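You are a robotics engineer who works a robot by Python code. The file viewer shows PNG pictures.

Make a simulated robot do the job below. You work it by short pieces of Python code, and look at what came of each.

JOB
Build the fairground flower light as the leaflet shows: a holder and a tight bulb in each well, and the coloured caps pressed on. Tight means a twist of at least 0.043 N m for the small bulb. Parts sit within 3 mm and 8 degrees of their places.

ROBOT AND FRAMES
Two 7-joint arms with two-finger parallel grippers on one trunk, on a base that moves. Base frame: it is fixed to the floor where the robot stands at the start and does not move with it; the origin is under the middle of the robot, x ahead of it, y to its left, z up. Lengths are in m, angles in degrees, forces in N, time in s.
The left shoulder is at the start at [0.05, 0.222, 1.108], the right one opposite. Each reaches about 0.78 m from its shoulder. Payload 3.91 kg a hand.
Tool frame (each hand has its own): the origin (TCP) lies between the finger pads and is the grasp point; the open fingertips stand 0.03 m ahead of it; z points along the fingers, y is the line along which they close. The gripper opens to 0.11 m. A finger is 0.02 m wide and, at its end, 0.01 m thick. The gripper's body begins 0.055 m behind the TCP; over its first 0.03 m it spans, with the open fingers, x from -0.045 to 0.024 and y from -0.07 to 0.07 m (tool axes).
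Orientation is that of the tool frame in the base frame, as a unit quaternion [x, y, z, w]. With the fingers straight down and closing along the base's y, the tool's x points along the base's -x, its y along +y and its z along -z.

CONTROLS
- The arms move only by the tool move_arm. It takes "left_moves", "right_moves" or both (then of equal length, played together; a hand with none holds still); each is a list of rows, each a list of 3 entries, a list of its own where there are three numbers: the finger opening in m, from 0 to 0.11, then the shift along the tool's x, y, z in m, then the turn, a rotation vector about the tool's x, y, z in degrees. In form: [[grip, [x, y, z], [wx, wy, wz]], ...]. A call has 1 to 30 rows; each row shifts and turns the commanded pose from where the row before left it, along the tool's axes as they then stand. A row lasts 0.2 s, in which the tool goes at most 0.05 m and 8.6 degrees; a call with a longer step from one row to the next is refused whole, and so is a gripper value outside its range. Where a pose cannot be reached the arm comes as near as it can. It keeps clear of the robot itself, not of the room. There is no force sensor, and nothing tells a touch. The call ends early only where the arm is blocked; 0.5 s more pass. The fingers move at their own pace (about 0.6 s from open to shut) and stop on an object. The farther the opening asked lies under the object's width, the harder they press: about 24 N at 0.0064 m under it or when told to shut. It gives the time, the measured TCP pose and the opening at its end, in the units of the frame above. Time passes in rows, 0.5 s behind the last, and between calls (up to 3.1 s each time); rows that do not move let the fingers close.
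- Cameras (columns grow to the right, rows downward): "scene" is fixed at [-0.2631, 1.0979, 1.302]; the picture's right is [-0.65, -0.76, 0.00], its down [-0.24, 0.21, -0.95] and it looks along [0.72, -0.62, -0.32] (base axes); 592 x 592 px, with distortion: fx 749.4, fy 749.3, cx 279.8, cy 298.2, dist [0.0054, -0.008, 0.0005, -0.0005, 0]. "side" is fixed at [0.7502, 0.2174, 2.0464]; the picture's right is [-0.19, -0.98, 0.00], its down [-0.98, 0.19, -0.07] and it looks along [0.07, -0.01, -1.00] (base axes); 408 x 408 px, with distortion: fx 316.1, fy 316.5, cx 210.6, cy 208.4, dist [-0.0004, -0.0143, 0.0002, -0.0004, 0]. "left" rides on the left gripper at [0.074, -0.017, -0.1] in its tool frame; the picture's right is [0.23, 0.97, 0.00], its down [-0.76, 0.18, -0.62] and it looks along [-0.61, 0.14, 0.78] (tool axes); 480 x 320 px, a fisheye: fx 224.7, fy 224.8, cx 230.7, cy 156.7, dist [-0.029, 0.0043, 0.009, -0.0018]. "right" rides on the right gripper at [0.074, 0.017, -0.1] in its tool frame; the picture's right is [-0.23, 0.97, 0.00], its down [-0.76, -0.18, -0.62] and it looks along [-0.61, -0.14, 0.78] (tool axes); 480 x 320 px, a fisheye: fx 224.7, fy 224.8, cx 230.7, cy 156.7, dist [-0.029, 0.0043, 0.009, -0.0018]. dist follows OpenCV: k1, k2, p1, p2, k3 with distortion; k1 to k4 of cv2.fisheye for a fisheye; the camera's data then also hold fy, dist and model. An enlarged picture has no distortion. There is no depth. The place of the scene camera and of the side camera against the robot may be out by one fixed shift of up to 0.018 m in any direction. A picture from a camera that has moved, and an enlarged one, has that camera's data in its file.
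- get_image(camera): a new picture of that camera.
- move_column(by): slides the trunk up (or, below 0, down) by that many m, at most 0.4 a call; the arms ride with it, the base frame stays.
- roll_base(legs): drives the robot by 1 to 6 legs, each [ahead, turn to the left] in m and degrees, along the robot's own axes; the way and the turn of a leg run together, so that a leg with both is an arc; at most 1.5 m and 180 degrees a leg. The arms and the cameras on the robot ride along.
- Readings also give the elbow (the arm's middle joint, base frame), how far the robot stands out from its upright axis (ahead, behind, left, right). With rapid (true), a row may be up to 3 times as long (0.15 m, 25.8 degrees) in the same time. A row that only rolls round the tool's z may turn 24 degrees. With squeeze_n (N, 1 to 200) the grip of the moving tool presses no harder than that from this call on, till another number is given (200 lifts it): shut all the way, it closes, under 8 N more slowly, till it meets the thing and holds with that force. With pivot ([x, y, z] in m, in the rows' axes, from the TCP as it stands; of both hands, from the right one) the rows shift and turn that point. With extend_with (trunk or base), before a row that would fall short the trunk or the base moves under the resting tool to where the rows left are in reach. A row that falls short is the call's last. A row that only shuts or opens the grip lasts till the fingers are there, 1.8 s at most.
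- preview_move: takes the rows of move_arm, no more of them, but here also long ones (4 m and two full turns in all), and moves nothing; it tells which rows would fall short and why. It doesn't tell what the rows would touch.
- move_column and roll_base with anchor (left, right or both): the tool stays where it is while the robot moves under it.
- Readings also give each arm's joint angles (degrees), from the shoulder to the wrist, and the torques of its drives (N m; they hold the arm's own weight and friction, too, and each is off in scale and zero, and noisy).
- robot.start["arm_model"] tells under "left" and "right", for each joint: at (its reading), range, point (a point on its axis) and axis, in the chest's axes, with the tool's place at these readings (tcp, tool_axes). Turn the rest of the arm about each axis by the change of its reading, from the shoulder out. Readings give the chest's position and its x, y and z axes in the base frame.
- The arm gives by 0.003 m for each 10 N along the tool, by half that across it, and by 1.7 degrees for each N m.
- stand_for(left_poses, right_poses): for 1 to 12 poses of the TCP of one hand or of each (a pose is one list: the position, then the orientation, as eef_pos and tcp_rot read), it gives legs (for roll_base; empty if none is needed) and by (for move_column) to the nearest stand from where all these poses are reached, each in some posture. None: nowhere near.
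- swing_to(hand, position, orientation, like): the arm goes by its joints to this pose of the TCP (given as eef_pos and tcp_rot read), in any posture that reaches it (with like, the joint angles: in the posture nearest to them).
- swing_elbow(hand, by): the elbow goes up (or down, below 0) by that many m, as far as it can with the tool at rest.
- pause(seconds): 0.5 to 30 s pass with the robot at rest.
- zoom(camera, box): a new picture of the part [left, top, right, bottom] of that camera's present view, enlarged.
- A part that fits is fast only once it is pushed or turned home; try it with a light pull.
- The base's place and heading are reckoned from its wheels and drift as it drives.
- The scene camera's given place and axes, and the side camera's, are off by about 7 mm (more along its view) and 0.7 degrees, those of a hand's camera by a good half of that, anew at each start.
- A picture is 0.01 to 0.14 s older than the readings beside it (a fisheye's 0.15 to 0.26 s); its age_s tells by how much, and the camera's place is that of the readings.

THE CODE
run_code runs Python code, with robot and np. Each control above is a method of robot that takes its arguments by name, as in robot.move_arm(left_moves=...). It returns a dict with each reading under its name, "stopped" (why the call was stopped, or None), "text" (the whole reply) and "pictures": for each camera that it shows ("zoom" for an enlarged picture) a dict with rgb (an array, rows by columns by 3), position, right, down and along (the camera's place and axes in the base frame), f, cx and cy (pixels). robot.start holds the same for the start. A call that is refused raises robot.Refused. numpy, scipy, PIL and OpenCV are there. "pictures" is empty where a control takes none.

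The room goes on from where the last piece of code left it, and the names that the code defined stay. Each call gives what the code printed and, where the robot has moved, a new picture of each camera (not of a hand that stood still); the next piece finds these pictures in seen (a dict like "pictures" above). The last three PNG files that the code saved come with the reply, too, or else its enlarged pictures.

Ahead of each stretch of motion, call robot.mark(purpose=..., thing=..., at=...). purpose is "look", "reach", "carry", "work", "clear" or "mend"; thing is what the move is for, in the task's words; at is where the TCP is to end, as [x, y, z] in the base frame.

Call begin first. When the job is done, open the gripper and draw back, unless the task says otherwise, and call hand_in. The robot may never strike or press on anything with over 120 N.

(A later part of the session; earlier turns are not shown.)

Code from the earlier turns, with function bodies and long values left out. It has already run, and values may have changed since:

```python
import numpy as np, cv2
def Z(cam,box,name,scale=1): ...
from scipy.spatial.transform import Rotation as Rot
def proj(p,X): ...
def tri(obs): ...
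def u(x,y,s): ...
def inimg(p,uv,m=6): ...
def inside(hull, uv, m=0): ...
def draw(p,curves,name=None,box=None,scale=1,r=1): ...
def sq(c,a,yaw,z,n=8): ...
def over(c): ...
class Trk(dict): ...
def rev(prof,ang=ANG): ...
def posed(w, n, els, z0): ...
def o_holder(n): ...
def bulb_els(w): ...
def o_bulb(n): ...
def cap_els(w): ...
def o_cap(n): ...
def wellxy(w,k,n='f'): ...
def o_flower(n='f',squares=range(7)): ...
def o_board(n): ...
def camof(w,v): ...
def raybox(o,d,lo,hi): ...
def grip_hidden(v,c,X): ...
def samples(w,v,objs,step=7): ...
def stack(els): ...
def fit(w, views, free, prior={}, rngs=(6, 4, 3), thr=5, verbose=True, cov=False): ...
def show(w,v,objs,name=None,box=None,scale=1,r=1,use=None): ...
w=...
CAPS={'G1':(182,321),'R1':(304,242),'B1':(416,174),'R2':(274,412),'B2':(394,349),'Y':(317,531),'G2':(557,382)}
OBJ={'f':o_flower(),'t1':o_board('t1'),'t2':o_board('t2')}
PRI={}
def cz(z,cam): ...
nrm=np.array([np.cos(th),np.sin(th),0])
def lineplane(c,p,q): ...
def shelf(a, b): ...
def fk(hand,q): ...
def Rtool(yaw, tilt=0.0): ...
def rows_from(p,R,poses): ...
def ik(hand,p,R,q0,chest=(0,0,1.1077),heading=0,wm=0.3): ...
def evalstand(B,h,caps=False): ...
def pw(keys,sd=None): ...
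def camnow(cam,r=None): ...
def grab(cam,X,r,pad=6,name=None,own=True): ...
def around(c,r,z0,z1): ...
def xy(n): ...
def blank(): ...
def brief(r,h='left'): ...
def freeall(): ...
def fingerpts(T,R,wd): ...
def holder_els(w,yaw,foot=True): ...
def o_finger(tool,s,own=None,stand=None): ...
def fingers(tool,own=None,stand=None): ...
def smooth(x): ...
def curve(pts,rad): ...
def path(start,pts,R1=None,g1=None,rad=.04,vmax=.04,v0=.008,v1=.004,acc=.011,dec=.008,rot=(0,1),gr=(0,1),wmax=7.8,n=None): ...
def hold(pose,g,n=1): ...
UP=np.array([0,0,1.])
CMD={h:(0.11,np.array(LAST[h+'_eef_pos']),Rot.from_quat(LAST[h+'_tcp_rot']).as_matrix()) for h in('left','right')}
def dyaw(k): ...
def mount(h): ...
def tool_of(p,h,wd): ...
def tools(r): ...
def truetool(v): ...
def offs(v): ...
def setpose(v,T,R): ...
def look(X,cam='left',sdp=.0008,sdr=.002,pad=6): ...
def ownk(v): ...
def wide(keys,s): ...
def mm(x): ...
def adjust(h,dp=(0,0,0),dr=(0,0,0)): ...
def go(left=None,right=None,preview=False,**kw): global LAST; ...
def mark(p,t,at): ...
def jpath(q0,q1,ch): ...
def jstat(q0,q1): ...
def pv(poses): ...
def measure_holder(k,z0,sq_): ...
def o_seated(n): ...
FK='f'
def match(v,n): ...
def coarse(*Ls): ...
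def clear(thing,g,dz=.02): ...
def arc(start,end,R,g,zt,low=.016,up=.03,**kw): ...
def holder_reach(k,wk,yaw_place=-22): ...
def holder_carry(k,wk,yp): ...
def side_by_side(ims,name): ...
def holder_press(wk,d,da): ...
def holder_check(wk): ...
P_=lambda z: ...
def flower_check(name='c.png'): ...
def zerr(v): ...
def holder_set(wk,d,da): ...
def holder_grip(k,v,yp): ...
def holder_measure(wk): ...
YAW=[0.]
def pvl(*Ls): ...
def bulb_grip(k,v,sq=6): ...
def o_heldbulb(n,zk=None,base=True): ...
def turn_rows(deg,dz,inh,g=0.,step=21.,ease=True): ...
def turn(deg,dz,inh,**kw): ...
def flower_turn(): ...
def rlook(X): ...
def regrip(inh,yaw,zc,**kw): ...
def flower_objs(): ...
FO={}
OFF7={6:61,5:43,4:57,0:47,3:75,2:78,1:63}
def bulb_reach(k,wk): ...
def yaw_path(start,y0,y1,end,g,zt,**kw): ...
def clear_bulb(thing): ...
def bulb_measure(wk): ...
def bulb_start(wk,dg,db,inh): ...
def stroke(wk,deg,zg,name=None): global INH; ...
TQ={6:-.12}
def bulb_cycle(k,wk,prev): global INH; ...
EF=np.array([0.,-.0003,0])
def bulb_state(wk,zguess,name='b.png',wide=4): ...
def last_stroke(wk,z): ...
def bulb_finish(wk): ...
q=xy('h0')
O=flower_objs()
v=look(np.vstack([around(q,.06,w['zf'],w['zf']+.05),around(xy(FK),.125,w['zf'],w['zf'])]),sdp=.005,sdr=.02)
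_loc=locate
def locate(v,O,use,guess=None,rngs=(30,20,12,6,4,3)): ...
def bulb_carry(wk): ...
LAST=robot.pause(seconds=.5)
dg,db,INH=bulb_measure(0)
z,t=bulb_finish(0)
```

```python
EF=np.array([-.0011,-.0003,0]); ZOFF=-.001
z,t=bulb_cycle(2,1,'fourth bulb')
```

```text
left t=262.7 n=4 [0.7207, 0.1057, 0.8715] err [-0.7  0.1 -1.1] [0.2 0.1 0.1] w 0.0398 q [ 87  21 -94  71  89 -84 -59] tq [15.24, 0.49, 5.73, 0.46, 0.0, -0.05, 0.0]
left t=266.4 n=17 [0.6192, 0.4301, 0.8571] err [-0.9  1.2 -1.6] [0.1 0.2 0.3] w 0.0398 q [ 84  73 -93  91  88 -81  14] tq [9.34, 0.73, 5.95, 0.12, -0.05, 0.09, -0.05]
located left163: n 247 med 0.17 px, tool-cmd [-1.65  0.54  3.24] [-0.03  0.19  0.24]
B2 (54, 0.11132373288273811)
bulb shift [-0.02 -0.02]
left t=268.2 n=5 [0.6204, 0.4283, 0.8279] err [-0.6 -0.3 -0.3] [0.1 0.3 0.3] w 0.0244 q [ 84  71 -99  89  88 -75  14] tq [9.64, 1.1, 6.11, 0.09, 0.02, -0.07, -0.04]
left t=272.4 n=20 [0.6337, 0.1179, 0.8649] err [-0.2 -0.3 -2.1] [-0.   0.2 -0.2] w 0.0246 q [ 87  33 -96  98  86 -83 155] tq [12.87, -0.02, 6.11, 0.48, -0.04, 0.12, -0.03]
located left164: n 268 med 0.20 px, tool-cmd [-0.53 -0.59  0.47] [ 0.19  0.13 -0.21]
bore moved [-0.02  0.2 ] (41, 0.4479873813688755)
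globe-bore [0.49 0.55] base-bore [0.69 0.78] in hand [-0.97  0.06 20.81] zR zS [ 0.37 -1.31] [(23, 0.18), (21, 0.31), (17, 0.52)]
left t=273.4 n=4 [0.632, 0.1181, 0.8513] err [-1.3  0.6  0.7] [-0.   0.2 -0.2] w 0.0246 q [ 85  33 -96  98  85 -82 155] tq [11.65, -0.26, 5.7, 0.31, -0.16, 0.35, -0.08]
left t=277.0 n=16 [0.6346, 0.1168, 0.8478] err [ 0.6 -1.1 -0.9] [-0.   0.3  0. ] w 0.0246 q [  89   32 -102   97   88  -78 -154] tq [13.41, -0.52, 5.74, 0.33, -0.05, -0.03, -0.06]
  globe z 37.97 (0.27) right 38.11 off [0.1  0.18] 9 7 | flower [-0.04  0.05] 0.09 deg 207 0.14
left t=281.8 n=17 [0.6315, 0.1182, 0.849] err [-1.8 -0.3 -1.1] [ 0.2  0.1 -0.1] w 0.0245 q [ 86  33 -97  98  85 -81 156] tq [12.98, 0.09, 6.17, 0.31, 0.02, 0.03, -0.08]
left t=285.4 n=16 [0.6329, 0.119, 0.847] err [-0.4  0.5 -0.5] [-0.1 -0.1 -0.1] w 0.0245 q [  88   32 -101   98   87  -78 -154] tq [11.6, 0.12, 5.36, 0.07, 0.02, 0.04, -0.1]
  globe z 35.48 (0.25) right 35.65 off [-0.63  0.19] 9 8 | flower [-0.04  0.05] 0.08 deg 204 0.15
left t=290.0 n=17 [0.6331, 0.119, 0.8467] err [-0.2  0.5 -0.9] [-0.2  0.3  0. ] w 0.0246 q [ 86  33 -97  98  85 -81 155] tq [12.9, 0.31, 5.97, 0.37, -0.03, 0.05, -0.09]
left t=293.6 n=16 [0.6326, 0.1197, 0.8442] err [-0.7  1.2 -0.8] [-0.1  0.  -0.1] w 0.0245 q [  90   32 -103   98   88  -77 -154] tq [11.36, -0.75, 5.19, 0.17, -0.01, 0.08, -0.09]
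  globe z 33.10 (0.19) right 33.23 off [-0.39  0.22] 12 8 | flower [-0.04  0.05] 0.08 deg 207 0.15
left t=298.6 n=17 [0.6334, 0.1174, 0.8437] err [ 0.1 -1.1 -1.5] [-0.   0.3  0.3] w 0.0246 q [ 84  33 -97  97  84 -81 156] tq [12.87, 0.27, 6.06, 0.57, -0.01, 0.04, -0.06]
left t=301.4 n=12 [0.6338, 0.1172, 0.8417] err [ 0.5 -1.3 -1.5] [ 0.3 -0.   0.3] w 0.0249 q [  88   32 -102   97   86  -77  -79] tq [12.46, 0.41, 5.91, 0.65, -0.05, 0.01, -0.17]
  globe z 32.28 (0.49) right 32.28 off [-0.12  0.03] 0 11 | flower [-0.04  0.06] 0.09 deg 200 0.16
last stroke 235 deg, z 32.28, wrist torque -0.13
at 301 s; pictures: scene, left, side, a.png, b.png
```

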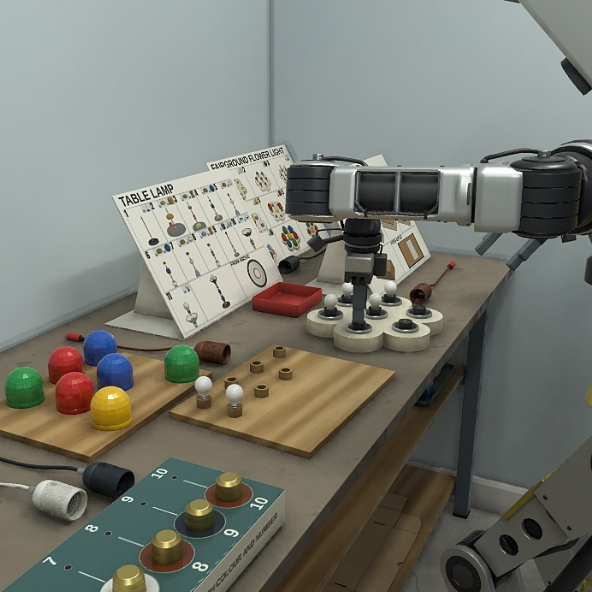

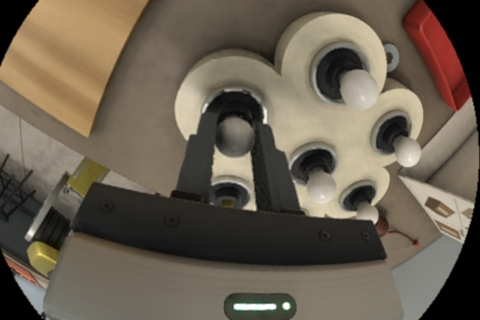

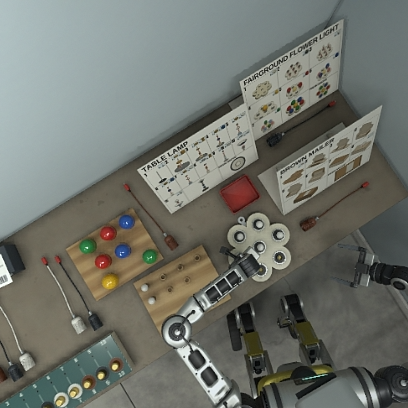

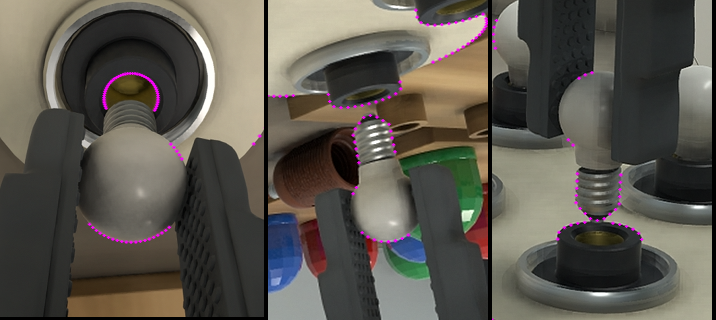

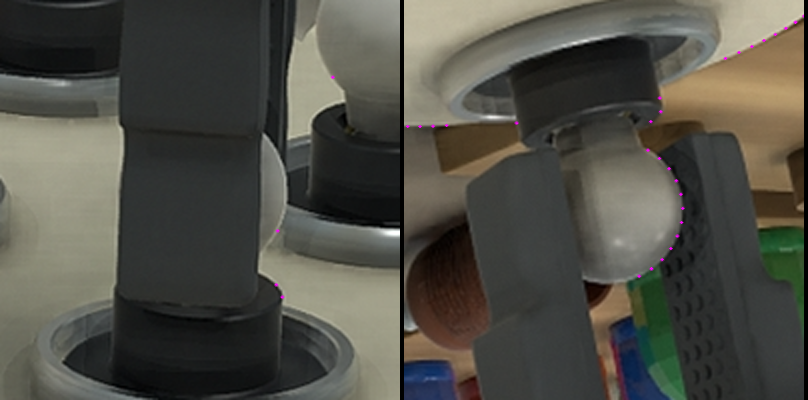

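```python
EF=np.array([-.0008,-.0004,0])
z,t=bulb_cycle(1,2,'fifth bulb')
```

```text
left t=302.8 n=4 [0.6324, 0.1182, 0.8709] err [-0.9 -0.3 -2.3] [ 0.1 -0.1  0.3] w 0.0399 q [ 90  33 -99  99  89 -81 -59] tq [13.08, 0.23, 6.15, 0.18, 0.01, -0.04, -0.08]
left t=306.6 n=17 [0.5418, 0.4839, 0.8562] err [-1.   0.6 -2.5] [0.1 0.1 0.3] w 0.0399 q [ 86  89 -98 101  88 -78  -8] tq [6.0, 1.24, 5.96, 0.29, -0.13, 0.08, 0.01]
located left175: n 128 med 0.12 px, tool-cmd [-2.53 -0.43  0.28] [0.14 0.05 0.25]
B1 (54, 0.1014225147664547)
bulb shift [-0. -0.]
left t=308.5 n=5 [0.5427, 0.4819, 0.8261] err [-1.6 -1.6 -2.1] [0.1 0.1 0.3] w 0.0246 q [  82   87 -100   99   87  -73   -8] tq [6.34, 1.42, 5.66, 0.17, 0.01, 0.0, -0.05]
left t=313.0 n=22 [0.5782, 0.0502, 0.8653] err [-0.6  0.3 -1.7] [ 0.1 -0.1 -0.1] w 0.0246 q [ 85  25 -95 106  84 -85 156] tq [12.35, 0.54, 6.04, 0.64, -0.1, 0.16, -0.04]
located left176: n 327 med 0.25 px, tool-cmd [-1.4  -0.55  0.73] [ 0.22 -0.02 -0.06]
bore moved [-0.03  0.03] (41, 0.36022835969924927)
globe-bore [-0.26  1.4 ] base-bore [-0.03  1.04] in hand [-1.54  0.09 19.86] zR zS [ 0.53 -1.85] [(25, 0.16), (21, 0.39), (21, 0.39)]
left t=314.1 n=4 [0.5784, 0.0488, 0.8499] err [-0.6  0.1  0.2] [ 0.1 -0.1 -0.1] w 0.0246 q [ 83  24 -96 104  82 -83 156] tq [10.43, -0.45, 4.91, 0.11, -0.1, 0.27, -0.09]
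left t=317.8 n=16 [0.5795, 0.0479, 0.8473] err [-0.7 -1.1 -0.5] [-0.   0.2 -0.3] w 0.0246 q [  91   23 -105  104   87  -76 -154] tq [11.05, 0.71, 4.83, 0.32, -0.13, 0.08, -0.08]
  globe z 38.07 (0.18) right 38.24 off [0.33 0.04] 13 12 | flower [-0.06  0.06] 0.07 deg 207 0.15
left t=322.3 n=17 [0.5781, 0.0493, 0.8488] err [-1.2 -0.9 -1.4] [-0.1  0.1  0.3] w 0.0248 q [ 84  24 -97 104  83 -82 156] tq [12.55, -0.15, 5.78, 0.74, 0.01, 0.04, -0.03]
left t=326.0 n=16 [0.5795, 0.0512, 0.8446] err [ 0.2  1.  -3. ] [0.2 0.  0.1] w 0.0248 q [  91   23 -105  104   87  -76 -153] tq [12.28, -0.31, 6.05, 0.21, 0.06, -0.06, -0.1]
  globe z 35.67 (0.19) right 35.81 off [ 0.17 -0.  ] 13 12 | flower [-0.08  0.07] 0.07 deg 198 0.15
left t=330.7 n=17 [0.5787, 0.0509, 0.8455] err [-0.6  0.7 -2.3] [0.1 0.1 0.3] w 0.0248 q [ 83  24 -96 104  82 -83 156] tq [12.46, -0.26, 5.91, 0.85, 0.02, 0.04, -0.02]
left t=334.3 n=16 [0.5795, 0.0509, 0.8431] err [ 0.2  0.7 -2.1] [0.2 0.  0.1] w 0.0248 q [  91   23 -105  104   87  -76 -153] tq [12.5, -0.07, 5.94, -0.04, -0.05, -0.07, -0.04]
  globe z 33.39 (0.19) right 33.56 off [ 0.38 -0.14] 13 13 | flower [-0.07  0.06] 0.07 deg 211 0.15
left t=338.9 n=17 [0.5792, 0.0505, 0.8427] err [-0.1  0.3 -2.8] [-0.1  0.1  0.3] w 0.0248 q [ 83  24 -97 104  82 -82 156] tq [12.19, 0.14, 6.06, 0.86, -0.03, 0.02, -0.06]
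left t=341.7 n=12 [0.5791, 0.0491, 0.8402] err [-0.2 -1.1 -3.3] [ 0.1 -0.1  0.6] w 0.0252 q [  90   23 -104  104   86  -76  -78] tq [11.93, 0.23, 6.09, 0.45, -0.03, -0.05, -0.22]
  globe z 32.25 (0.38) right 32.22 off [ 0.06 -0.03] 7 6 | flower [-0.07  0.08] 0.09 deg 188 0.16
last stroke 235 deg, z 32.25, wrist torque -0.18
at 342 s; pictures: scene, left, side, a.png, b.png
```

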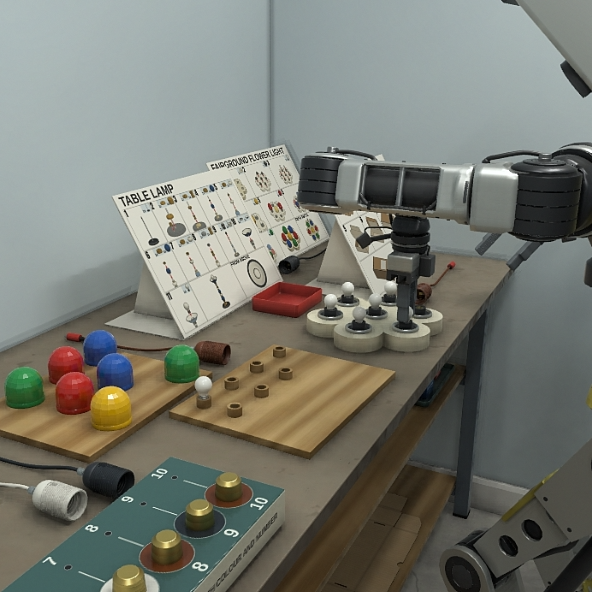

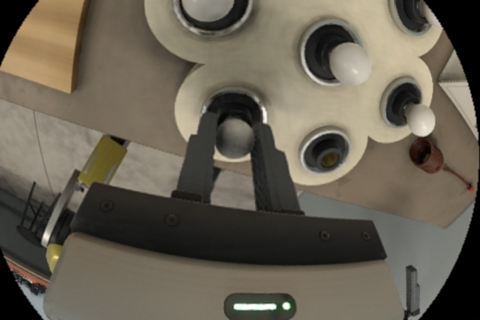

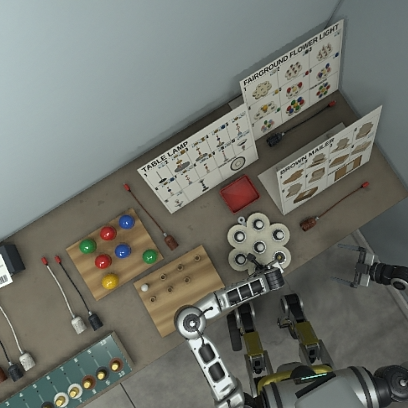

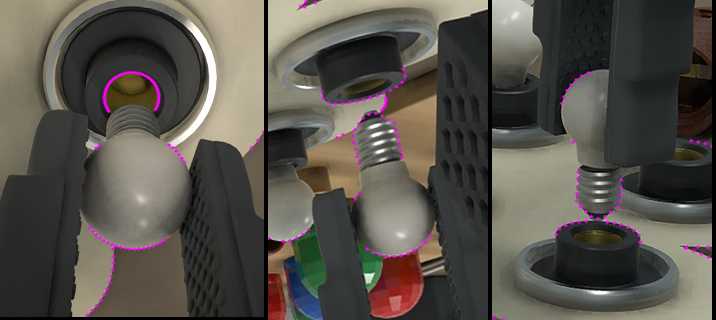

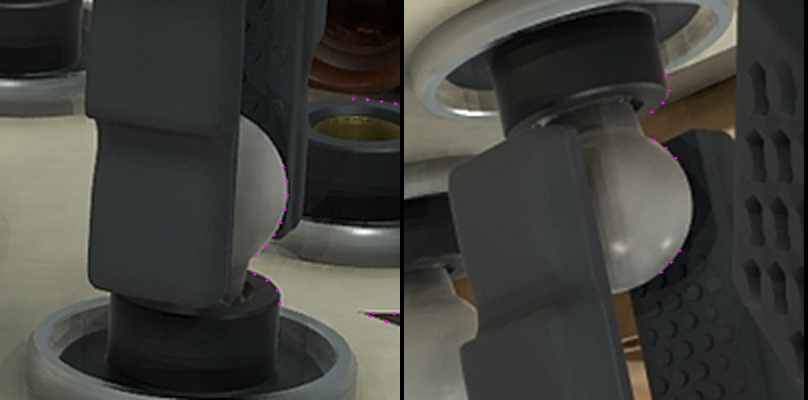

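```python
adjust('left',(-.0008,-.0002,-.0023)); EF=np.array([0,-.0002,0]); ZOFF=0.
z,t=bulb_cycle(0,3,'sixth bulb'); print(TQ)
```

```text
left t=343.1 n=4 [0.578, 0.0497, 0.8715] err [-0.5 -0.3  0.3] [ 0.  -0.   0.6] w 0.04 q [  92   24 -101  106   89  -80  -58] tq [13.16, 0.17, 6.31, 0.15, 0.1, -0.09, -0.03]
left t=347.2 n=19 [0.5925, 0.5027, 0.8588] err [-3.4  1.7  0.1] [-0.1  0.1  0.3] w 0.04 q [  91   79 -103   86   91  -78  -20] tq [8.35, -0.34, 5.58, 0.29, -0.1, 0.07, 0.04]
located left187: n 166 med 0.13 px, tool-cmd [-2.95  1.08  6.35] [-0.19  0.05  0.34]
B0 (54, 0.09275640547275543)
bulb shift [-0.02 -0.01]
left t=349.0 n=5 [0.5949, 0.5022, 0.8279] err [-2.8  1.9 -0.3] [-0.1  0.2  0.3] w 0.0247 q [  87   78 -104   84   91  -74  -20] tq [8.44, 0.62, 5.72, -0.07, -0.01, -0.04, -0.03]
left t=354.0 n=24 [0.6106, -0.0312, 0.8657] err [-0.2  0.7 -1.3] [ 0.1 -0.2  0.2] w 0.0247 q [  93    7 -103   86   94  -78  157] tq [12.92, 0.77, 5.6, -0.05, -0.14, 0.12, -0.01]
located left188: n 194 med 0.34 px, tool-cmd [-0.44  0.42  1.1 ] [-0.12 -0.16  0.34]
bore moved [-0.01  0.  ] (41, 0.3521682471036911)
globe-bore [-0.03  1.63] base-bore [0.05 1.24] in hand [-1.1  -0.11 20.82] zR zS [-0.59 -1.52] [(28, 0.26), (27, 0.43), (18, 0.28)]
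left t=355.1 n=4 [0.6108, -0.0334, 0.8511] err [ 0.  -0.1  1.4] [-0.1 -0.1  0.4] w 0.0247 q [  92    6 -104   85   93  -76  157] tq [11.57, -0.62, 4.8, -0.37, -0.23, 0.2, 0.02]
left t=358.7 n=16 [0.6128, -0.033, 0.8496] err [1.1 0.2 1.8] [ 0.1 -0.1  0.3] w 0.0247 q [  90    6 -102   85   91  -78 -153] tq [12.33, 0.11, 5.49, 0.05, -0.27, 0.11, -0.07]
  globe z 38.42 (0.26) right 38.42 off [0.03 0.03] 12 0 | flower [-0.04  0.04] 0.08 deg 198 0.18
left t=363.2 n=17 [0.6101, -0.0322, 0.8491] err [-1.   0.  -0.5] [ 0.2 -0.   0.6] w 0.0247 q [  91    7 -104   85   92  -77  157] tq [13.37, 0.4, 5.84, -0.44, 0.04, 0.03, -0.04]
left t=366.8 n=16 [0.6115, -0.0315, 0.8462] err [ 0.4  0.7 -0.8] [0.1 0.1 0.2] w 0.0247 q [  89    7 -102   85   90  -78 -154] tq [12.24, 0.59, 5.27, -0.55, -0.15, 0.02, -0.09]
  globe z 36.12 (0.30) right 36.27 off [ 0.11 -0.08] 9 3 | flower [-0.04  0.04] 0.08 deg 199 0.18
left t=371.4 n=17 [0.6115, -0.031, 0.8456] err [ 0.4  1.2 -1.7] [0.1 0.2 0.1] w 0.0247 q [  90    7 -103   85   92  -77  156] tq [13.19, 0.0, 5.85, -0.01, 0.0, 0.02, -0.09]
left t=375.0 n=16 [0.6101, -0.0316, 0.8437] err [-1.   0.6 -1. ] [0.1 0.1 0.3] w 0.0246 q [  88    7 -102   85   90  -78 -154] tq [12.61, 0.44, 5.21, 0.04, -0.18, 0.13, -0.08]
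  globe z 33.69 (0.35) right 33.69 off [-0.01 -0.01] 7 0 | flower [-0.02  0.05] 0.10 deg 197 0.16
left t=379.6 n=17 [0.6107, -0.0318, 0.8429] err [-0.4  0.4 -1.9] [0.1 0.1 0.4] w 0.0247 q [  89    6 -103   84   90  -77  156] tq [13.64, 0.08, 5.73, -0.18, -0.04, 0.0, -0.09]
left t=382.9 n=14 [0.6108, -0.0326, 0.8409] err [-0.3 -0.4 -1.7] [0.2 0.1 0.7] w 0.0247 q [  88    6 -102   84   89  -77 -109] tq [14.02, -0.39, 5.5, 0.1, 0.03, -0.25, -0.29]
  globe z 32.33 (0.24) right 32.39 off [-0.2  -0.21] 11 9 | flower [-0.02  0.05] 0.09 deg 192 0.17
last stroke 266 deg, z 32.33, wrist torque -0.25
{6: -0.12, 5: -0.13899999999999998, 4: -0.129, 0: -0.129, 1: -0.129, 2: -0.179, 3: -0.24899999999999997}
at 383 s; pictures: scene, left, side, a.png, b.png
```

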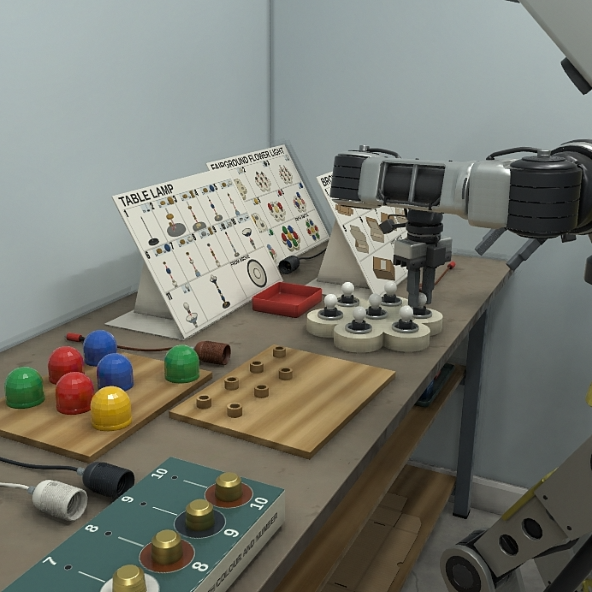

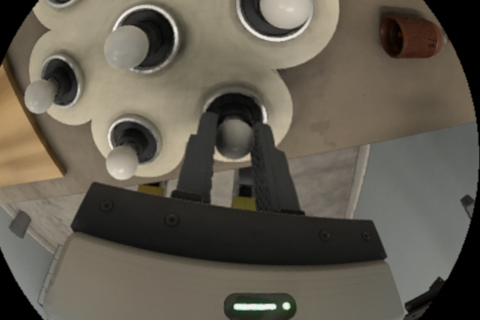

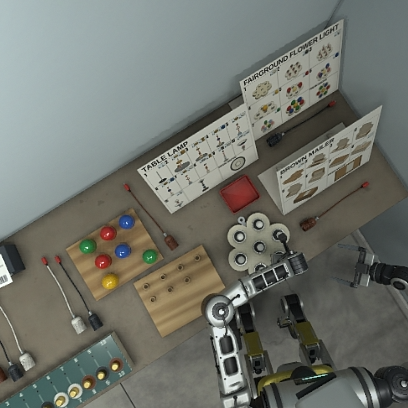

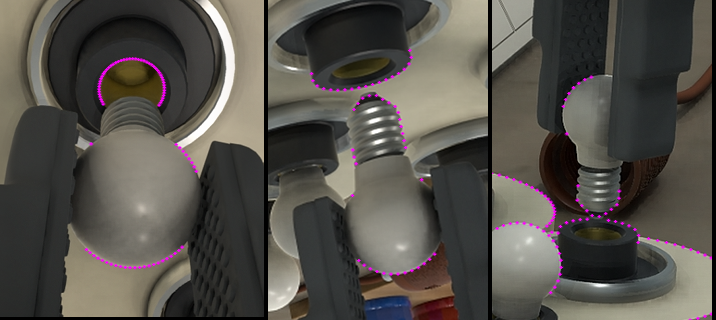

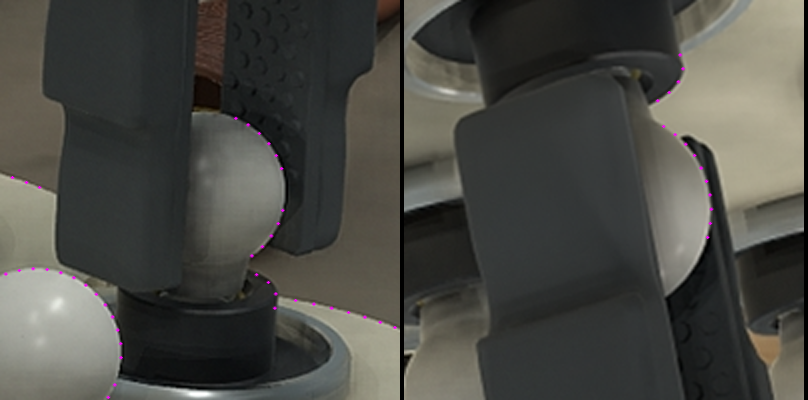

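```python
K1=Z('scene',[290,340,542,592],'a.png',1.5); K2=Z('side',[200,270,300,370],'b.png',1.5); K3=Z('right',[270,0,400,100],'c.png',1.5)
print(LAST['stands out'],LAST['chest position'],LAST['robot x, y, heading'])
```

```text
[0.527, 0.293, 0.297, 0.58] [0.1856, 0.0014, 1.1098] [0.1851, 0.0041, 0.1]
at 383 s; pictures: a.png, b.png, c.png
```

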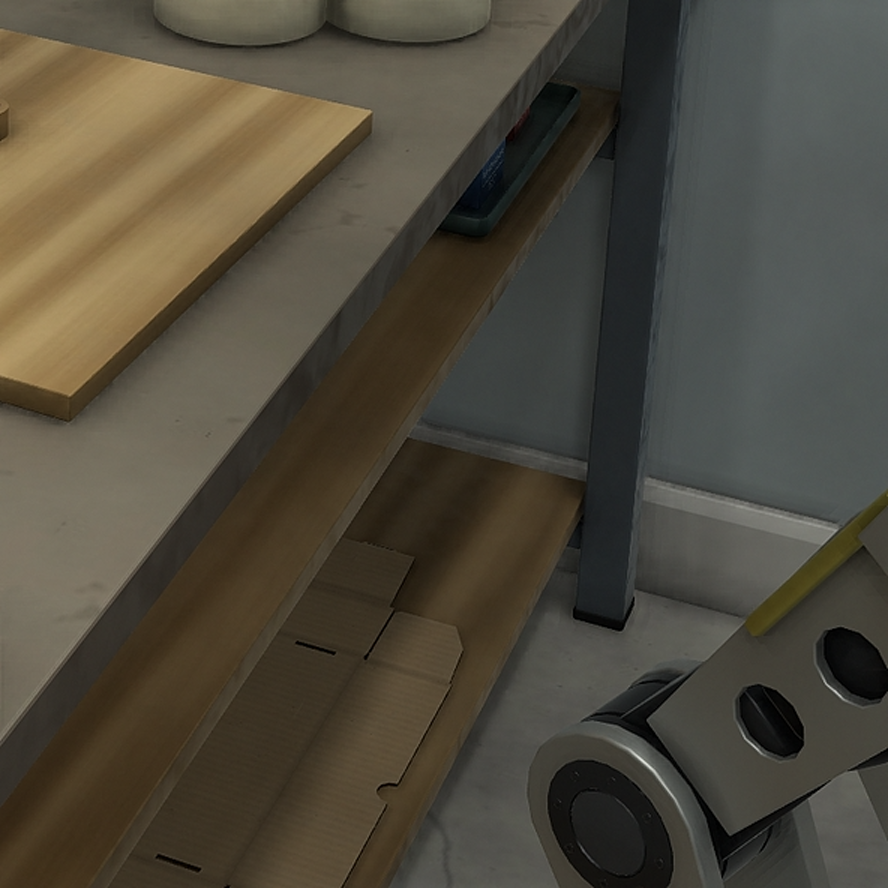

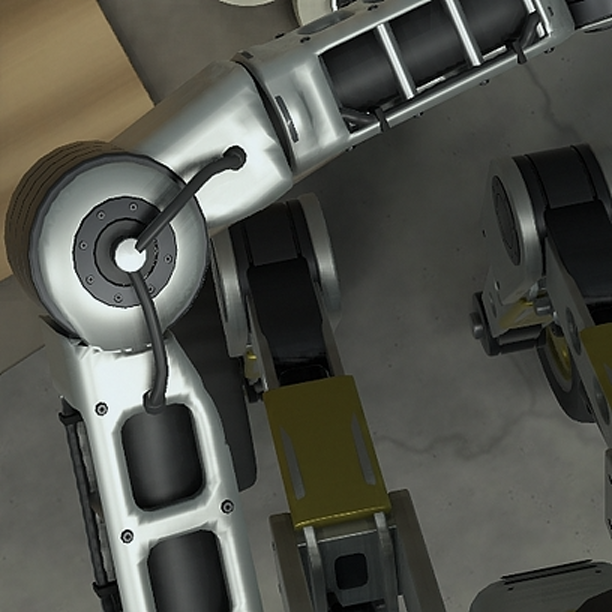

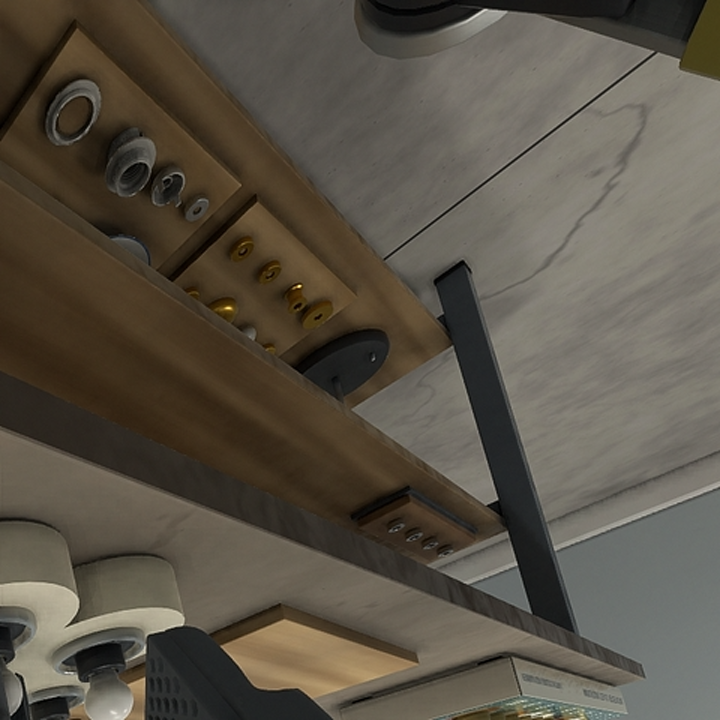

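```python
k1,k2,k3=cz(K1,'scene'),cz(K2,'side'),cz(K3,'right')
print('mid',shelf(lineplane(k1,u(616,108,1.5),u(95,885,1.5)),lineplane(k3,u(0,180,1.5),u(490,518,1.5))))
print('low',shelf(lineplane(k1,u(583,490,1.5),u(385,885,1.5)),lineplane(k3,u(140,8,1.5),u(445,333,1.5))))
X,e=tri([(k1,u(607,832,1.5)),(k2,u(222,280,1.5))]); print('knee hub',X,e,'front a',(X+[.07,0,0])@nrm)
def cappose(q,z,yaw,tilt,dz=.020):
    # TCP for a grasp point dz beyond the TCP, on the cap's axis at height z
    R=Rtool(yaw,tilt); return np.r_[q,z]-R[:,2]*dz,R
PLAN=[('Y',6,0),('R2',1,14),('R1',4,26),('B2',2,0),('B1',5,20),('G2',0,0),('G1',3,34)]
for Bp,h in(((.275,-.003),-5),((.29,-.003),-4)):
    ch=np.array([Bp[0],Bp[1],1.11]); S=ch[:2]+Rot.from_euler('z',h,degrees=True).apply([.05,.222,0])[:2]; print(Bp,h,S)
    for n,k,tl in PLAN:
        q=xy('C'+n); az=np.degrees(np.arctan2(*(q-S)[::-1])); p,R=cappose(q,w['zt']+.018,az,tl); a=ik('left',p,R,[80,60,-90,70,80,-80,0],ch,h,wm=.05)
        q=wellxy(w,k); az2=np.degrees(np.arctan2(*(q-S)[::-1])); p,R=cappose(q,w['zf']+.018,az2,tl); b=ik('left',p,R,[80,20,-90,90,80,-80,50],ch,h,wm=.05)
        print(n,'az %.0f'%az,a[0].round(0),'%.4f'%a[1],'| W%d az %.0f'%(k,az2),b[0].round(0),'%.4f'%b[1],b[3].round(2))
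```

```text
mid [0.5081 0.5807]
low [ 0.6435 -0.1442]
knee hub [0.3306 0.1645 0.4423] [2.6, 2.6] front a 0.43299717819958106
(0.275, -0.003) -5 [0.3442 0.2138]
Y az 54 [ 69.  87. -92.  61. 101. -69.  31.] 0.0000 | W6 az -29 [ 79.  29. -95. 108.  77. -83.  56.] 0.0000 [0.62 0.32 1.06]
R2 az 49 [ 69.  79. -89.  55.  91. -59.  32.] 0.0000 | W1 az -18 [ 76.  52. -98. 133.  57. -77.  72.] 0.0001 [0.56 0.42 1.06]
R1 az 39 [ 69.  67. -87.  49.  80. -50.  33.] 0.0001 | W4 az -36 [ 76.  24. -98. 111.  50. -69.  63.] 0.0010 [0.62 0.29 1.04]
B2 az 41 [ 72.  69. -87.  50.  94. -75.  26.] 0.0000 | W2 az -35 [ 78.  32. -98. 126.  73. -85.  65.] 0.0002 [0.61 0.33 1.05]
B1 az 32 [ 72.  60. -86.  50.  80. -57.  31.] 0.0000 | W5 az -25 [ 78.  31. -95. 104.  60. -70.  58.] 0.0003 [0.61 0.33 1.05]
G2 az 35 [ 72.  80. -90.  86.  88. -72.  46.] 0.0002 | W0 az -16 [ 79.  39. -93. 101.  79. -82.  53.] 0.0003 [0.6  0.36 1.06]
G1 az 47 [ 65.  70. -88.  42.  82. -39.  34.] 0.0000 | W3 az -43 [  71.   30. -103.  132.   30.  -73.   74.] 0.0009 [0.61 0.32 1.02]
(0.29, -0.003) -4 [0.3554 0.215 ]
Y az 55 [ 69.  89. -92.  64. 100. -69.  33.] 0.0000 | W6 az -30 [ 79.  28. -95. 110.  77. -83.  57.] 0.0003 [0.63 0.32 1.05]
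R2 az 50 [ 69.  81. -90.  59.  90. -59.  34.] 0.0000 | W1 az -19 [ 76.  51. -99. 135.  56. -78.  73.] 0.0006 [0.57 0.42 1.06]
R1 az 40 [ 69.  69. -87.  54.  78. -50.  36.] 0.0002 | W4 az -37 [ 76.  23. -98. 113.  49. -70.  64.] 0.0000 [0.63 0.3  1.04]
B2 az 42 [ 72.  71. -87.  55.  94. -75.  29.] 0.0000 | W2 az -37 [ 77.  31. -99. 128.  72. -85.  66.] 0.0000 [0.62 0.33 1.05]
B1 az 32 [ 72.  62. -87.  56.  79. -58.  34.] 0.0000 | W5 az -26 [ 78.  31. -96. 106.  59. -71.  59.] 0.0007 [0.62 0.33 1.05]
G2 az 35 [ 72.  81. -90.  89.  87. -72.  47.] 0.0004 | W0 az -17 [ 79.  39. -93. 104.  79. -82.  54.] 0.0002 [0.61 0.37 1.06]
G1 az 48 [ 65.  72. -89.  47.  79. -39.  38.] 0.0000 | W3 az -44 [  70.   28. -104.  133.   29.  -74.   74.] 0.0000 [0.62 0.32 1.01]
at 383 s; pictures: none, as the robot has not moved
```

```python
def boxpts(lo,hi,s=.004):
    g=[np.linspace(l,h,max(2,int((h-l)/s)+1)) for l,h in zip(lo,hi)]; return np.array(np.meshgrid(*g)).reshape(3,-1).T
def hand_pts(wd):
    h=wd/2; P=[]
    for s in(1,-1):
        for lo,hi in(([-.01,h,.005],[.01,h+.0115,.03]),([-.011,h,-.045],[.011,h+.018,.005]),([-.013,h,-.055],[.013,h+.023,-.043])): P.append(boxpts(lo,hi)*[1,s,1])
    P.append(boxpts([-.026,-.07,-.07],[.026,.07,-.055],.008)); P.append(boxpts([-.046,-.02,-.09],[-.026,.02,-.07],.008))
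    d=np.random.RandomState(0).randn(300,3); P.append(np.array([.086,-.02,-.116])+.036*d/np.linalg.norm(d,axis=1)[:,None])
    return np.vstack(P)
def clearance(p,R,wd,obs):
    X=p+hand_pts(wd)@R.T; best=9
    for (x,y,zc,r) in obs:
        best=min(best,(np.sqrt((X[:,0]-x)**2+(X[:,1]-y)**2+np.maximum(X[:,2]-zc,0)**2)-r).min())
    return best
CAPPED=[]; TRAY=list(CAPS)
def obstacles(tray,capped,skipw=None):
    return [(*xy('C'+n),w['zt']+.0255,.029) for n in tray]+[((*wellxy(w,k,FK),w['zf']+.0255,.029) if k in capped else (*wellxy(w,k,FK),w['zf']+.0324,.013)) for k in range(7) if k!=skipw]
PLAN=[('Y',6,0),('R2',1,8),('R1',4,21),('B2',2,0),('B1',5,14),('G2',0,0),('G1',3,30)]
ch=np.array([.272,-.003,1.11]); h=-5; tray=list(CAPS); capped=[]
for n,k,tl in PLAN:
    tray.remove(n); ob_=obstacles(tray,capped,k); zg=.017+tl*.00008
    s=''
    for y in range(0,71,10):
        p,R=cappose(xy('C'+n),w['zt']+zg,y,tl); a=ik('left',p,R,[70,70,-88,55,85,-60,30],ch,h,wm=.0); s+=' %d:%.0f/%.0f'%(y,clearance(p,R,.07,ob_)*1e3,a[0][3] if a[1]<.002 else -1)
    print(n,tl,'pick',s); s=''
    for y in(-68,-50,-38,-25,-8,8,22):
        p,R=cappose(wellxy(w,k),w['zf']+zg,y,tl); a=ik('left',p,R,[78,28,-95,110,70,-80,60],ch,h,wm=.0); s+=' %d:%.0f/%.0f'%(y,clearance(p,R,.068,ob_)*1e3,a[0][3] if a[1]<.002 else -1)
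    print('   W%d'%k,s); capped.append(k)
```

```text
Y 0 pick  0:44/60 10:50/60 20:45/60 30:39/60 40:32/60 50:24/60 60:15/60 70:7/60
   W6  -68:28/107 -50:22/107 -38:23/107 -25:22/107 -8:28/107 8:22/107 22:23/107
R2 8 pick  0:6/35 10:5/38 20:5/40 30:3/41 40:5/42 50:10/43 60:18/42 70:27/41
   W1  -68:30/125 -50:22/127 -38:23/127 -25:21/128 -8:14/128 8:8/127 22:8/126
R1 21 pick  0:8/18 10:5/29 20:4/35 30:2/38 40:1/38 50:3/37 60:9/34 70:17/28
   W4  -68:22/104 -50:21/106 -38:23/107 -25:18/107 -8:8/104 8:5/101 22:8/97
B2 0 pick  0:28/49 10:32/49 20:39/49 30:45/49 40:38/49 50:34/49 60:32/49 70:33/49
   W2  -68:12/126 -50:6/126 -38:8/126 -25:7/126 -8:13/126 8:22/126 22:23/126
B1 14 pick  0:54/30 10:50/34 20:50/36 30:55/37 40:65/36 50:77/34 60:82/31 70:75/25
   W5  -68:10/94 -50:8/97 -38:8/98 -25:5/98 -8:10/97 8:21/96 22:23/93
G2 0 pick  0:156/85 10:158/85 20:162/85 30:169/85 40:178/85 50:185/85 60:186/85 70:188/85
   W0  -68:12/101 -50:6/101 -38:8/101 -25:7/101 -8:12/101 8:7/101 22:8/101
G1 30 pick  0:489/-1 10:472/-1 20:450/16 30:430/28 40:414/32 50:402/33 60:396/30 70:391/22
   W3  -68:5/127 -50:5/129 -38:8/129 -25:11/128 -8:5/124 8:5/119 22:8/114
at 383 s; pictures: none, as the robot has not moved
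```

```python
adjust('left',(0,0,-.0008),(0,0,0)); YAW[0]+=.33; c=CMD['left']; CMD['left']=(c[0],c[1],Rtool(YAW[0]))
c=CMD['left']; y=YAW[0]; mark('clear','last bulb',c[1]+UP*.075)
L=[(.042,c[1],c[2])]+[(g_,c[1]+UP*z+np.array([-.25,.25,0])*max(z-.03,0),Rtool(y+a)) for g_,z,a in((.042,.007,4),(.042,.02,12),(.048,.036,20),(.056,.054,28),(.062,.068,36),(.066,.075,41))]
r=go(L); YAW[0]=y+41
ob4=(CMD['left'][1].copy(),np.array(r['left_eef_pos']),np.array(r['chest position']),np.array(r['chest axes']))
mark('reach','yellow cap',np.r_[xy('CY'),w['zt']+.037])
r=robot.roll_base(legs=[[.085,-5]],anchor='right'); LAST=r; print(r['text'])
```

```text
left t=384.9 n=7 [0.5995, -0.0205, 0.9158] err [-0.3  0.5 -1. ] [ 0.1 -0.2  0.3] w 0.0655 q [ 96  11 -98  92  96 -83 -66] tq [13.48, -0.06, 6.29, -0.55, 0.07, -0.08, -0.04]
time_s: 387.5
left_eef_pos: [0.6808, -0.0606, 0.9154]
left_tcp_rot: [0.969, 0.249, 0.0, -0.002]
left_width: 0.0655
left_joint angles: [95.9, 10.4, -97.5, 91.5, 95.6, -83.6, -65.9]
left_joint torques: [13.16, 0.01, 5.99, -0.55, -0.01, -0.03, -0.04]
left_elbow: [0.6364, 0.2236, 1.1366]
right_eef_pos: [0.5601, -0.2296, 0.9003]
right_tcp_rot: [-0.497, 0.779, 0.205, 0.323]
right_width: 0.1099
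right_joint angles: [61.6, 92.2, -81.0, 138.0, 102.7, -36.8, -38.4]
right_joint torques: [4.84, 2.0, 4.61, 1.7, 0.32, 0.73, 0.04]
right_elbow: [0.2852, -0.5254, 1.1075]
trunk travel left (down, up): [-0.35, 0.132]
robot x, y, heading: [0.2721, -0.0036, -5.0]
stands out: [0.488, 0.293, 0.312, 0.583]
chest position: [0.2711, -0.0017, 1.1085]
chest axes: [[0.9962, -0.0867, 0.0], [0.0867, 0.9962, 0.0], [0.0, 0.0, 1.0]]
at 388 s; pictures: scene, left, side
```

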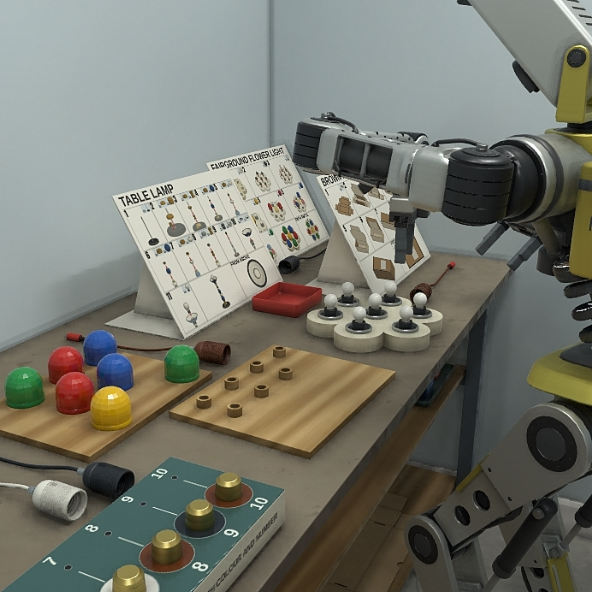

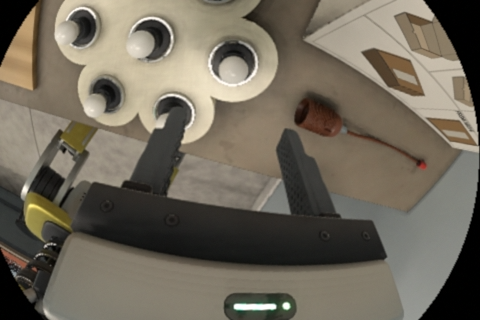

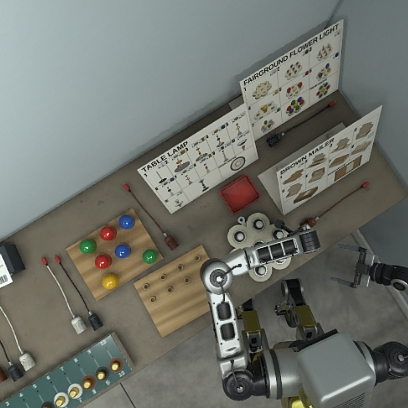

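```python
r=LAST; Rr=Rot.from_quat(r['left_tcp_rot']).as_matrix(); print('yaw read',np.degrees(np.arctan2(-Rr[0,1],Rr[1,1])),YAW[0]-5)
YAW[0]-=5; CMD['left']=(.066,np.array(r['left_eef_pos']),Rtool(YAW[0]))
for k in range(7): w['b%dz'%k]=.0324
O=flower_objs()
vS=grab('scene',np.vstack([around(xy(FK),.135,.785,.84)]+[around(xy('C'+n),.035,.77,.83) for n in CAPS]),r); vS['tools']=tools(r)
vR=rlook(around(xy(FK),.135,.785,.84))
for j in range(6): PRI[vR['own']+str(j)]=(0,.005)
v=look(around(xy(FK),.125,w['zf'],w['zf']+.04),sdp=.004,sdr=.006)
locate(v,O,None,[0,0,0]); fit(w,[(vR,O,['f'])],ownk(vR),PRI,rngs=(20,12,6,3))
bk=['b%d%s'%(k,a) for k in range(7) for a in'xyz']
sd=fit(w,[(vS,O),(vR,O),(v,O)],bk+ownk(v)+ownk(vR)+['fx','fy','fa'],PRI,rngs=(6,4,3))
print({k:mm([w['b%dx'%k]-wellxy(w,k)[0],w['b%dy'%k]-wellxy(w,k)[1],w['b%dz'%k]]).round(1).tolist() for k in range(7)}); pw(['fx','fy','fa'],sd)
RT=truetool(vR); print(RT[0],offs(v))
w2=dict(w); ns=['C'+n for n in CAPS]; OC={n:OBJ[n] for n in ns}; fit(w2,[(vS,OC)],[n+a for n in ns for a in'xy'],rngs=(6,3)); print([mm([w2[n+'x']-w[n+'x'],w2[n+'y']-w[n+'y']]).tolist() for n in ns])
uv=proj(camof(w,vS),np.r_[xy('f'),.8])[0]; show(w,vS,O,'a.png',box=[uv[0]-450,uv[1]-220,uv[0]+450,uv[1]+260])
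```

```text
yaw read -151.17735955151386 -151.37196484291636
located left201: n 258 med 0.30 px, tool-cmd [-0.85  0.04  0.17] [ 0.02 -0.11  0.  ]
[('right200', 171, 0.08)]
[('scene199', 340, 0.12), ('right200', 292, 0.1), ('left201', 272, 0.16)]
{0: [0.0, -0.0, 32.2], 1: [-0.0, -0.1, 32.3], 2: [0.0, 0.0, 32.3], 3: [0.1, 0.0, 32.3], 4: [-0.0, 0.1, 32.2], 5: [-0.0, -0.1, 32.1], 6: [0.2, 0.6, 32.2]}
fx 664.99(0.08), fy 36.69(0.09), fa 377.70(0.80)
[ 0.5588 -0.2306  0.8999] (array([-0.0009,  0.0001, -0.    ]), array([ 0.0718, -0.0485,  0.0294]))
[('scene199', 410, 0.38)]
[[-0.08, 0.04], [-0.05, -0.05], [-0.06, 0.04], [-0.05, 0.01], [0.12, -0.02], [0.15, -0.01], [0.03, 0.06]]
at 388 s; pictures: a.png
```

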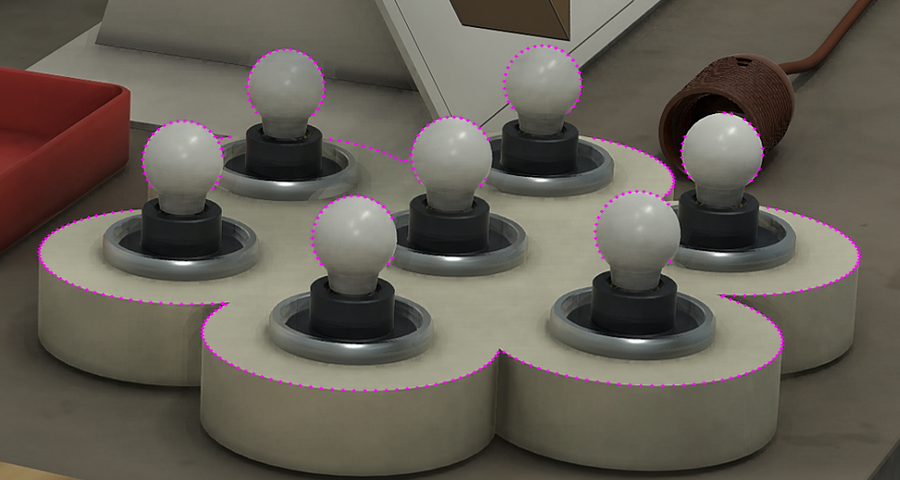

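```python
adjust('left',(-.0009,.0001,0)); TILT=[0.]; EF=np.zeros(3); EP=np.zeros(3)
src10=r'''
def pose_path(y1,t1,end,g,zt,start=None,up=.03,low=.016,rot=(.05,.85),**kw):
    (g0,p,_),y0,t0=start or (CMD['left'],YAW[0],TILT[0]); pts=[]; rad=[]
    if p[2]<zt-.004: pts.append([p[0],p[1],zt]); rad.append((min(up,zt-p[2]),.08))
    pts+=[[end[0],end[1],zt],end]; rad.append((.09,max(zt-end[2]-low,.005)))
    a=dict(rad=rad,v1=.002,dec=.006,rot=rot,gr=(.1,.7),vmax=.046); a.update(kw)
    ang=max(np.hypot(y1-y0,t1-t0),1.)
    L=path((g0,p,Rtool(0)),pts,Rtool(90.),g,wmax=8.1*90/ang,**a); out=[]
    for gg,pp,R in L:
        f=np.degrees(np.arctan2(-R[0,1],R[1,1]))/90; out.append((gg,pp,Rtool(y0+f*(y1-y0),t0+f*(t1-t0))))
    return out
def zgrip(tl): return .017+tl*.00008
def o_capon(n): return lambda w: posed(w,n,cap_els(w),w['zf'])
def o_caph(n,zk=None): return lambda w: posed(w,n,cap_els(w),w['zf']+(w[zk] if zk else 0))
def flower_objs():
    O={'f':o_flower(FK,[])}
    for k in range(7):
        if k in CAPPED: O['c%d'%k]=FO.setdefault(('c',k),o_capon('c%d'%k))
        else: O['b%d'%k]=FO['b',k]
    return O
def cap_reach(n,wk,tl,yp,yw,name):
    N='C'+n; p,R=cappose(xy(N)-EP[:2],w['zt']+zgrip(tl),yp,tl); p2,R2=cappose(wellxy(w,wk,FK),w['zf']+zgrip(tl)+.01,yw,tl)
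    L=pose_path(yp,tl,p+UP*.042,.07,max(.905,CMD['left'][1][2]-.002),v0=.012,low=.012,rot=(0,.88)); L+=L[-1:]
    L2=pose_path(yw,tl,p2,0,p2[2]+.062,start=((0,p,R),yp,tl))
    t=pvl(L,[(0,p,R)],L2); assert t.startswith('every'),t
    mark('reach',name+' cap',p)
    if len(L)>30: go(L[:len(L)-8]); L=L[-8:]
    r=go(L); YAW[0],TILT[0]=yp,tl
    v=look(around(xy(N),.075,w['zt'],w['zt']+.05),sdp=.004,sdr=.003)
    locate(v,OBJ,None,[0,0,.001]); m=match(v,N); print(N,m); show(w,v,OBJ,'a.png',scale=.35)
    assert m[0]>25 and m[1]<1.2,'cap not where expected'
    return v
def cap_grip(n,v):
    N='C'+n; old=xy(N); w2=dict(w); fit(w2,[(v,OBJ,[N])],[N+'x',N+'y'],rngs=(6,4),verbose=False); q=np.array([w2[N+'x'],w2[N+'y']]); print('cap shift',mm(q-old))
    assert np.linalg.norm(q-old)<.002
    E=offs(v)[0]; EP[:2]=E[:2]; tl=TILT[0]; p,R=cappose(q-E[:2],w['zt']+zgrip(tl)-.6*zerr(v),YAW[0],tl)
    L=path(CMD['left'],[p+UP*.03,p],None,.066,rad=.008,vmax=.018,v0=.008,v1=.002,dec=.004,gr=(.5,1)); L+=hold(L[-1],0.)
    r=go(L,squeeze_n=200); assert .052<r['left_width']<.059,'grip'
    OBJ.pop(N); TRAY.remove(n)
def cap_carry(wk,yw,name):
    tl=TILT[0]; p2,R2=cappose(wellxy(w,wk,FK)-EF[:2],w['zf']+zgrip(tl)+.0115,yw,tl)
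    L=pose_path(yw,tl,p2,0,p2[2]+.064,up=.025,low=.045,rot=(.12,.8),v0=.006,acc=.012); L+=L[-1:]
    assert len(L)<=30,len(L)
    t=pv(L); assert t.startswith('every'),t
    mark('carry',name+' cap to its well',p2-UP*.0115); r=go(L); YAW[0]=yw
def cap_measure(wk):
    r=LAST; q=wellxy(w,wk,FK); O=flower_objs(); O.pop('b%d'%wk); c=CMD['left']; tl=TILT[0]
    v=look(np.vstack([around(q,.06,w['zf'],w['zf']+.06),around(xy(FK),.125,w['zf'],w['zf'])]),sdp=.003,sdr=.004); vR=rlook(around(q,.05,.785,.86)); vS=grab('scene',around(q,.04,.785,.86),r)
    o=c[1]+c[2][:,2]*.02-UP*zgrip(tl); w.update(kdx=o[0],kdy=o[1],kdz=o[2]-w['zf'],kdrx=0.,kdry=0.,kzR=0.,kzS=0.)
    OL={**O,'kd':o_caph('kd')}; OR={**O,'kd':o_caph('kd','kzR')}; OS={**O,'kd':o_caph('kd','kzS')}
    locate(v,OL,list(O),EF+[0,0,.001]); m=match(v,'f'); assert m[0]>35 and m[1]<.7,('flower',m)
    T,R=truetool(v); o=T+R[:,2]*.02-UP*zgrip(tl); w.update(kdx=o[0],kdy=o[1],kdz=o[2]-w['zf'])
    fit(w,[(vR,OR,list(O))],ownk(vR),PRI,rngs=(8,5,3),verbose=False)
    P={**PRI,'kdz':(w['kdz'],.0015),'kdrx':(0,.015),'kdry':(0,.015),'kzR':(0,.001),'kzS':(-.0005,.0015)}
    fit(w,[(v,OL,['kd'])],['kdx','kdy','kdz'],P,rngs=(24,14,8,4),verbose=False)
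    s=fit(w,[(v,OL,['kd']),(vR,OR,['kd']),(vS,OS,['kd'])],['kdx','kdy','kdz','kdrx','kdry','kzR','kzS'],P,rngs=(10,6,4,3),verbose=False)
    d=xy('kd')-q; tilt=np.degrees([w['kdrx'],w['kdry']])
    print('cap-ring',mm(d),'sd',mm([s['kdx'],s['kdy']]),'above',mm([w['kdz'],w['kdz']+w['kzR'],w['kdz']+w['kzS']]),'tilt',tilt.round(1),'in hand',mm(np.r_[xy('kd'),w['kdz']+w['zf']]-o),[(match(x,'kd')[0],round(match(x,'kd')[1],2)) for x in(v,vR,vS)])
    uv=proj(camof(w,v),np.r_[q,.82])[0]; ur=proj(camof(w,vR),np.r_[q,.82])[0]; us=proj(camof(w,vS),np.r_[q,.82])[0]
    side_by_side([show(w,v,OL,None,box=[uv[0]-330,uv[1]-380,uv[0]+330,uv[1]+300],scale=.55),show(w,vR,OR,None,box=[ur[0]-170,ur[1]-185,ur[0]+170,ur[1]+185]),show(w,vS,OS,None,box=[us[0]-150,us[1]-185,us[0]+150,us[1]+185])],'b.png')
    assert match(v,'kd')[0]>15 and match(v,'kd')[1]<1.5
    EF[:2]=offs(v)[0][:2]
    return d,tilt,w['kdz']+w['kzS']
def cap_state(wk,z0,name='c.png',wide=12):
    r=LAST; q=wellxy(w,wk,FK); O=flower_objs(); O.pop('b%d'%wk,None); O.pop('c%d'%wk,None)
    vS=grab('scene',np.vstack([around(xy(FK),.135,.785,.795),around(q,.04,.785,.86)]),r); vR=rlook(around(q,.05,.785,.85))
    w.update(kdx=q[0],kdy=q[1],kdz=z0,kdrx=0.,kdry=0.,kzR=0.); OS={**O,'kd':o_caph('kd')}; OR={**O,'kd':o_caph('kd','kzR')}
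    w2=dict(w); fit(w2,[(vS,OS,['f'])],[FK+'x',FK+'y',FK+'a'],rngs=(8,5,3),verbose=False); mf=match(vS,'f')
    fit(w,[(vR,OR,list(O))],ownk(vR),PRI,rngs=(8,5,3),verbose=False)
    s=fit(w,[(vS,OS,['kd']),(vR,OR,['kd'])],['kdx','kdy','kdz','kzR','kdrx','kdry'],{'kdx':(q[0],.0007),'kdy':(q[1],.0007),'kzR':(0,.0007),'kdrx':(0,.015),'kdry':(0,.015)},rngs=(wide,8,5,3),verbose=False)
    print('  cap z %.2f (%.2f) right %.2f'%(w['kdz']*1e3,s['kdz']*1e3,(w['kdz']+w['kzR'])*1e3),'off',mm(xy('kd')-q),'tilt',np.degrees([w['kdrx'],w['kdry']]).round(1),match(vS,'kd')[0],match(vR,'kd')[0],'| flower',mm([w2[k]-w[k] for k in(FK+'x',FK+'y')]),'%.2f deg'%np.degrees(w2[FK+'a']-w[FK+'a']),mf[0],round(mf[1],2))
    if name:
        uv=proj(camof(w,vS),np.r_[q,.81])[0]; ur=proj(camof(w,vR),np.r_[q,.81])[0]
        side_by_side([show(w,vS,OS,None,box=[uv[0]-140,uv[1]-140,uv[0]+140,uv[1]+130],scale=1.5),show(w,vR,OR,None,box=[ur[0]-160,ur[1]-130,ur[0]+160,ur[1]+140],scale=1.5)],name)
    return w['kdz']
'''
exec(src10)
v=cap_reach('Y',6,0,10,-8,'yellow')
```

```text
left t=393.4 n=28 [0.6422, 0.6333, 0.8514] err [-0.5  1.3  1.1] [ 0.2 -0.1 -0.1] w 0.0693 q [  86   90 -100   64   96  -78  -12] tq [4.9, 1.31, 4.94, -0.19, 0.07, 0.13, -0.06]
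located left202: n 124 med 0.56 px, tool-cmd [-0.62  0.2   1.7 ] [-0.02 -0.18 -0.19]
CY (48, 0.6114449761807919)
at 393 s; pictures: scene, left, side, a.png
```

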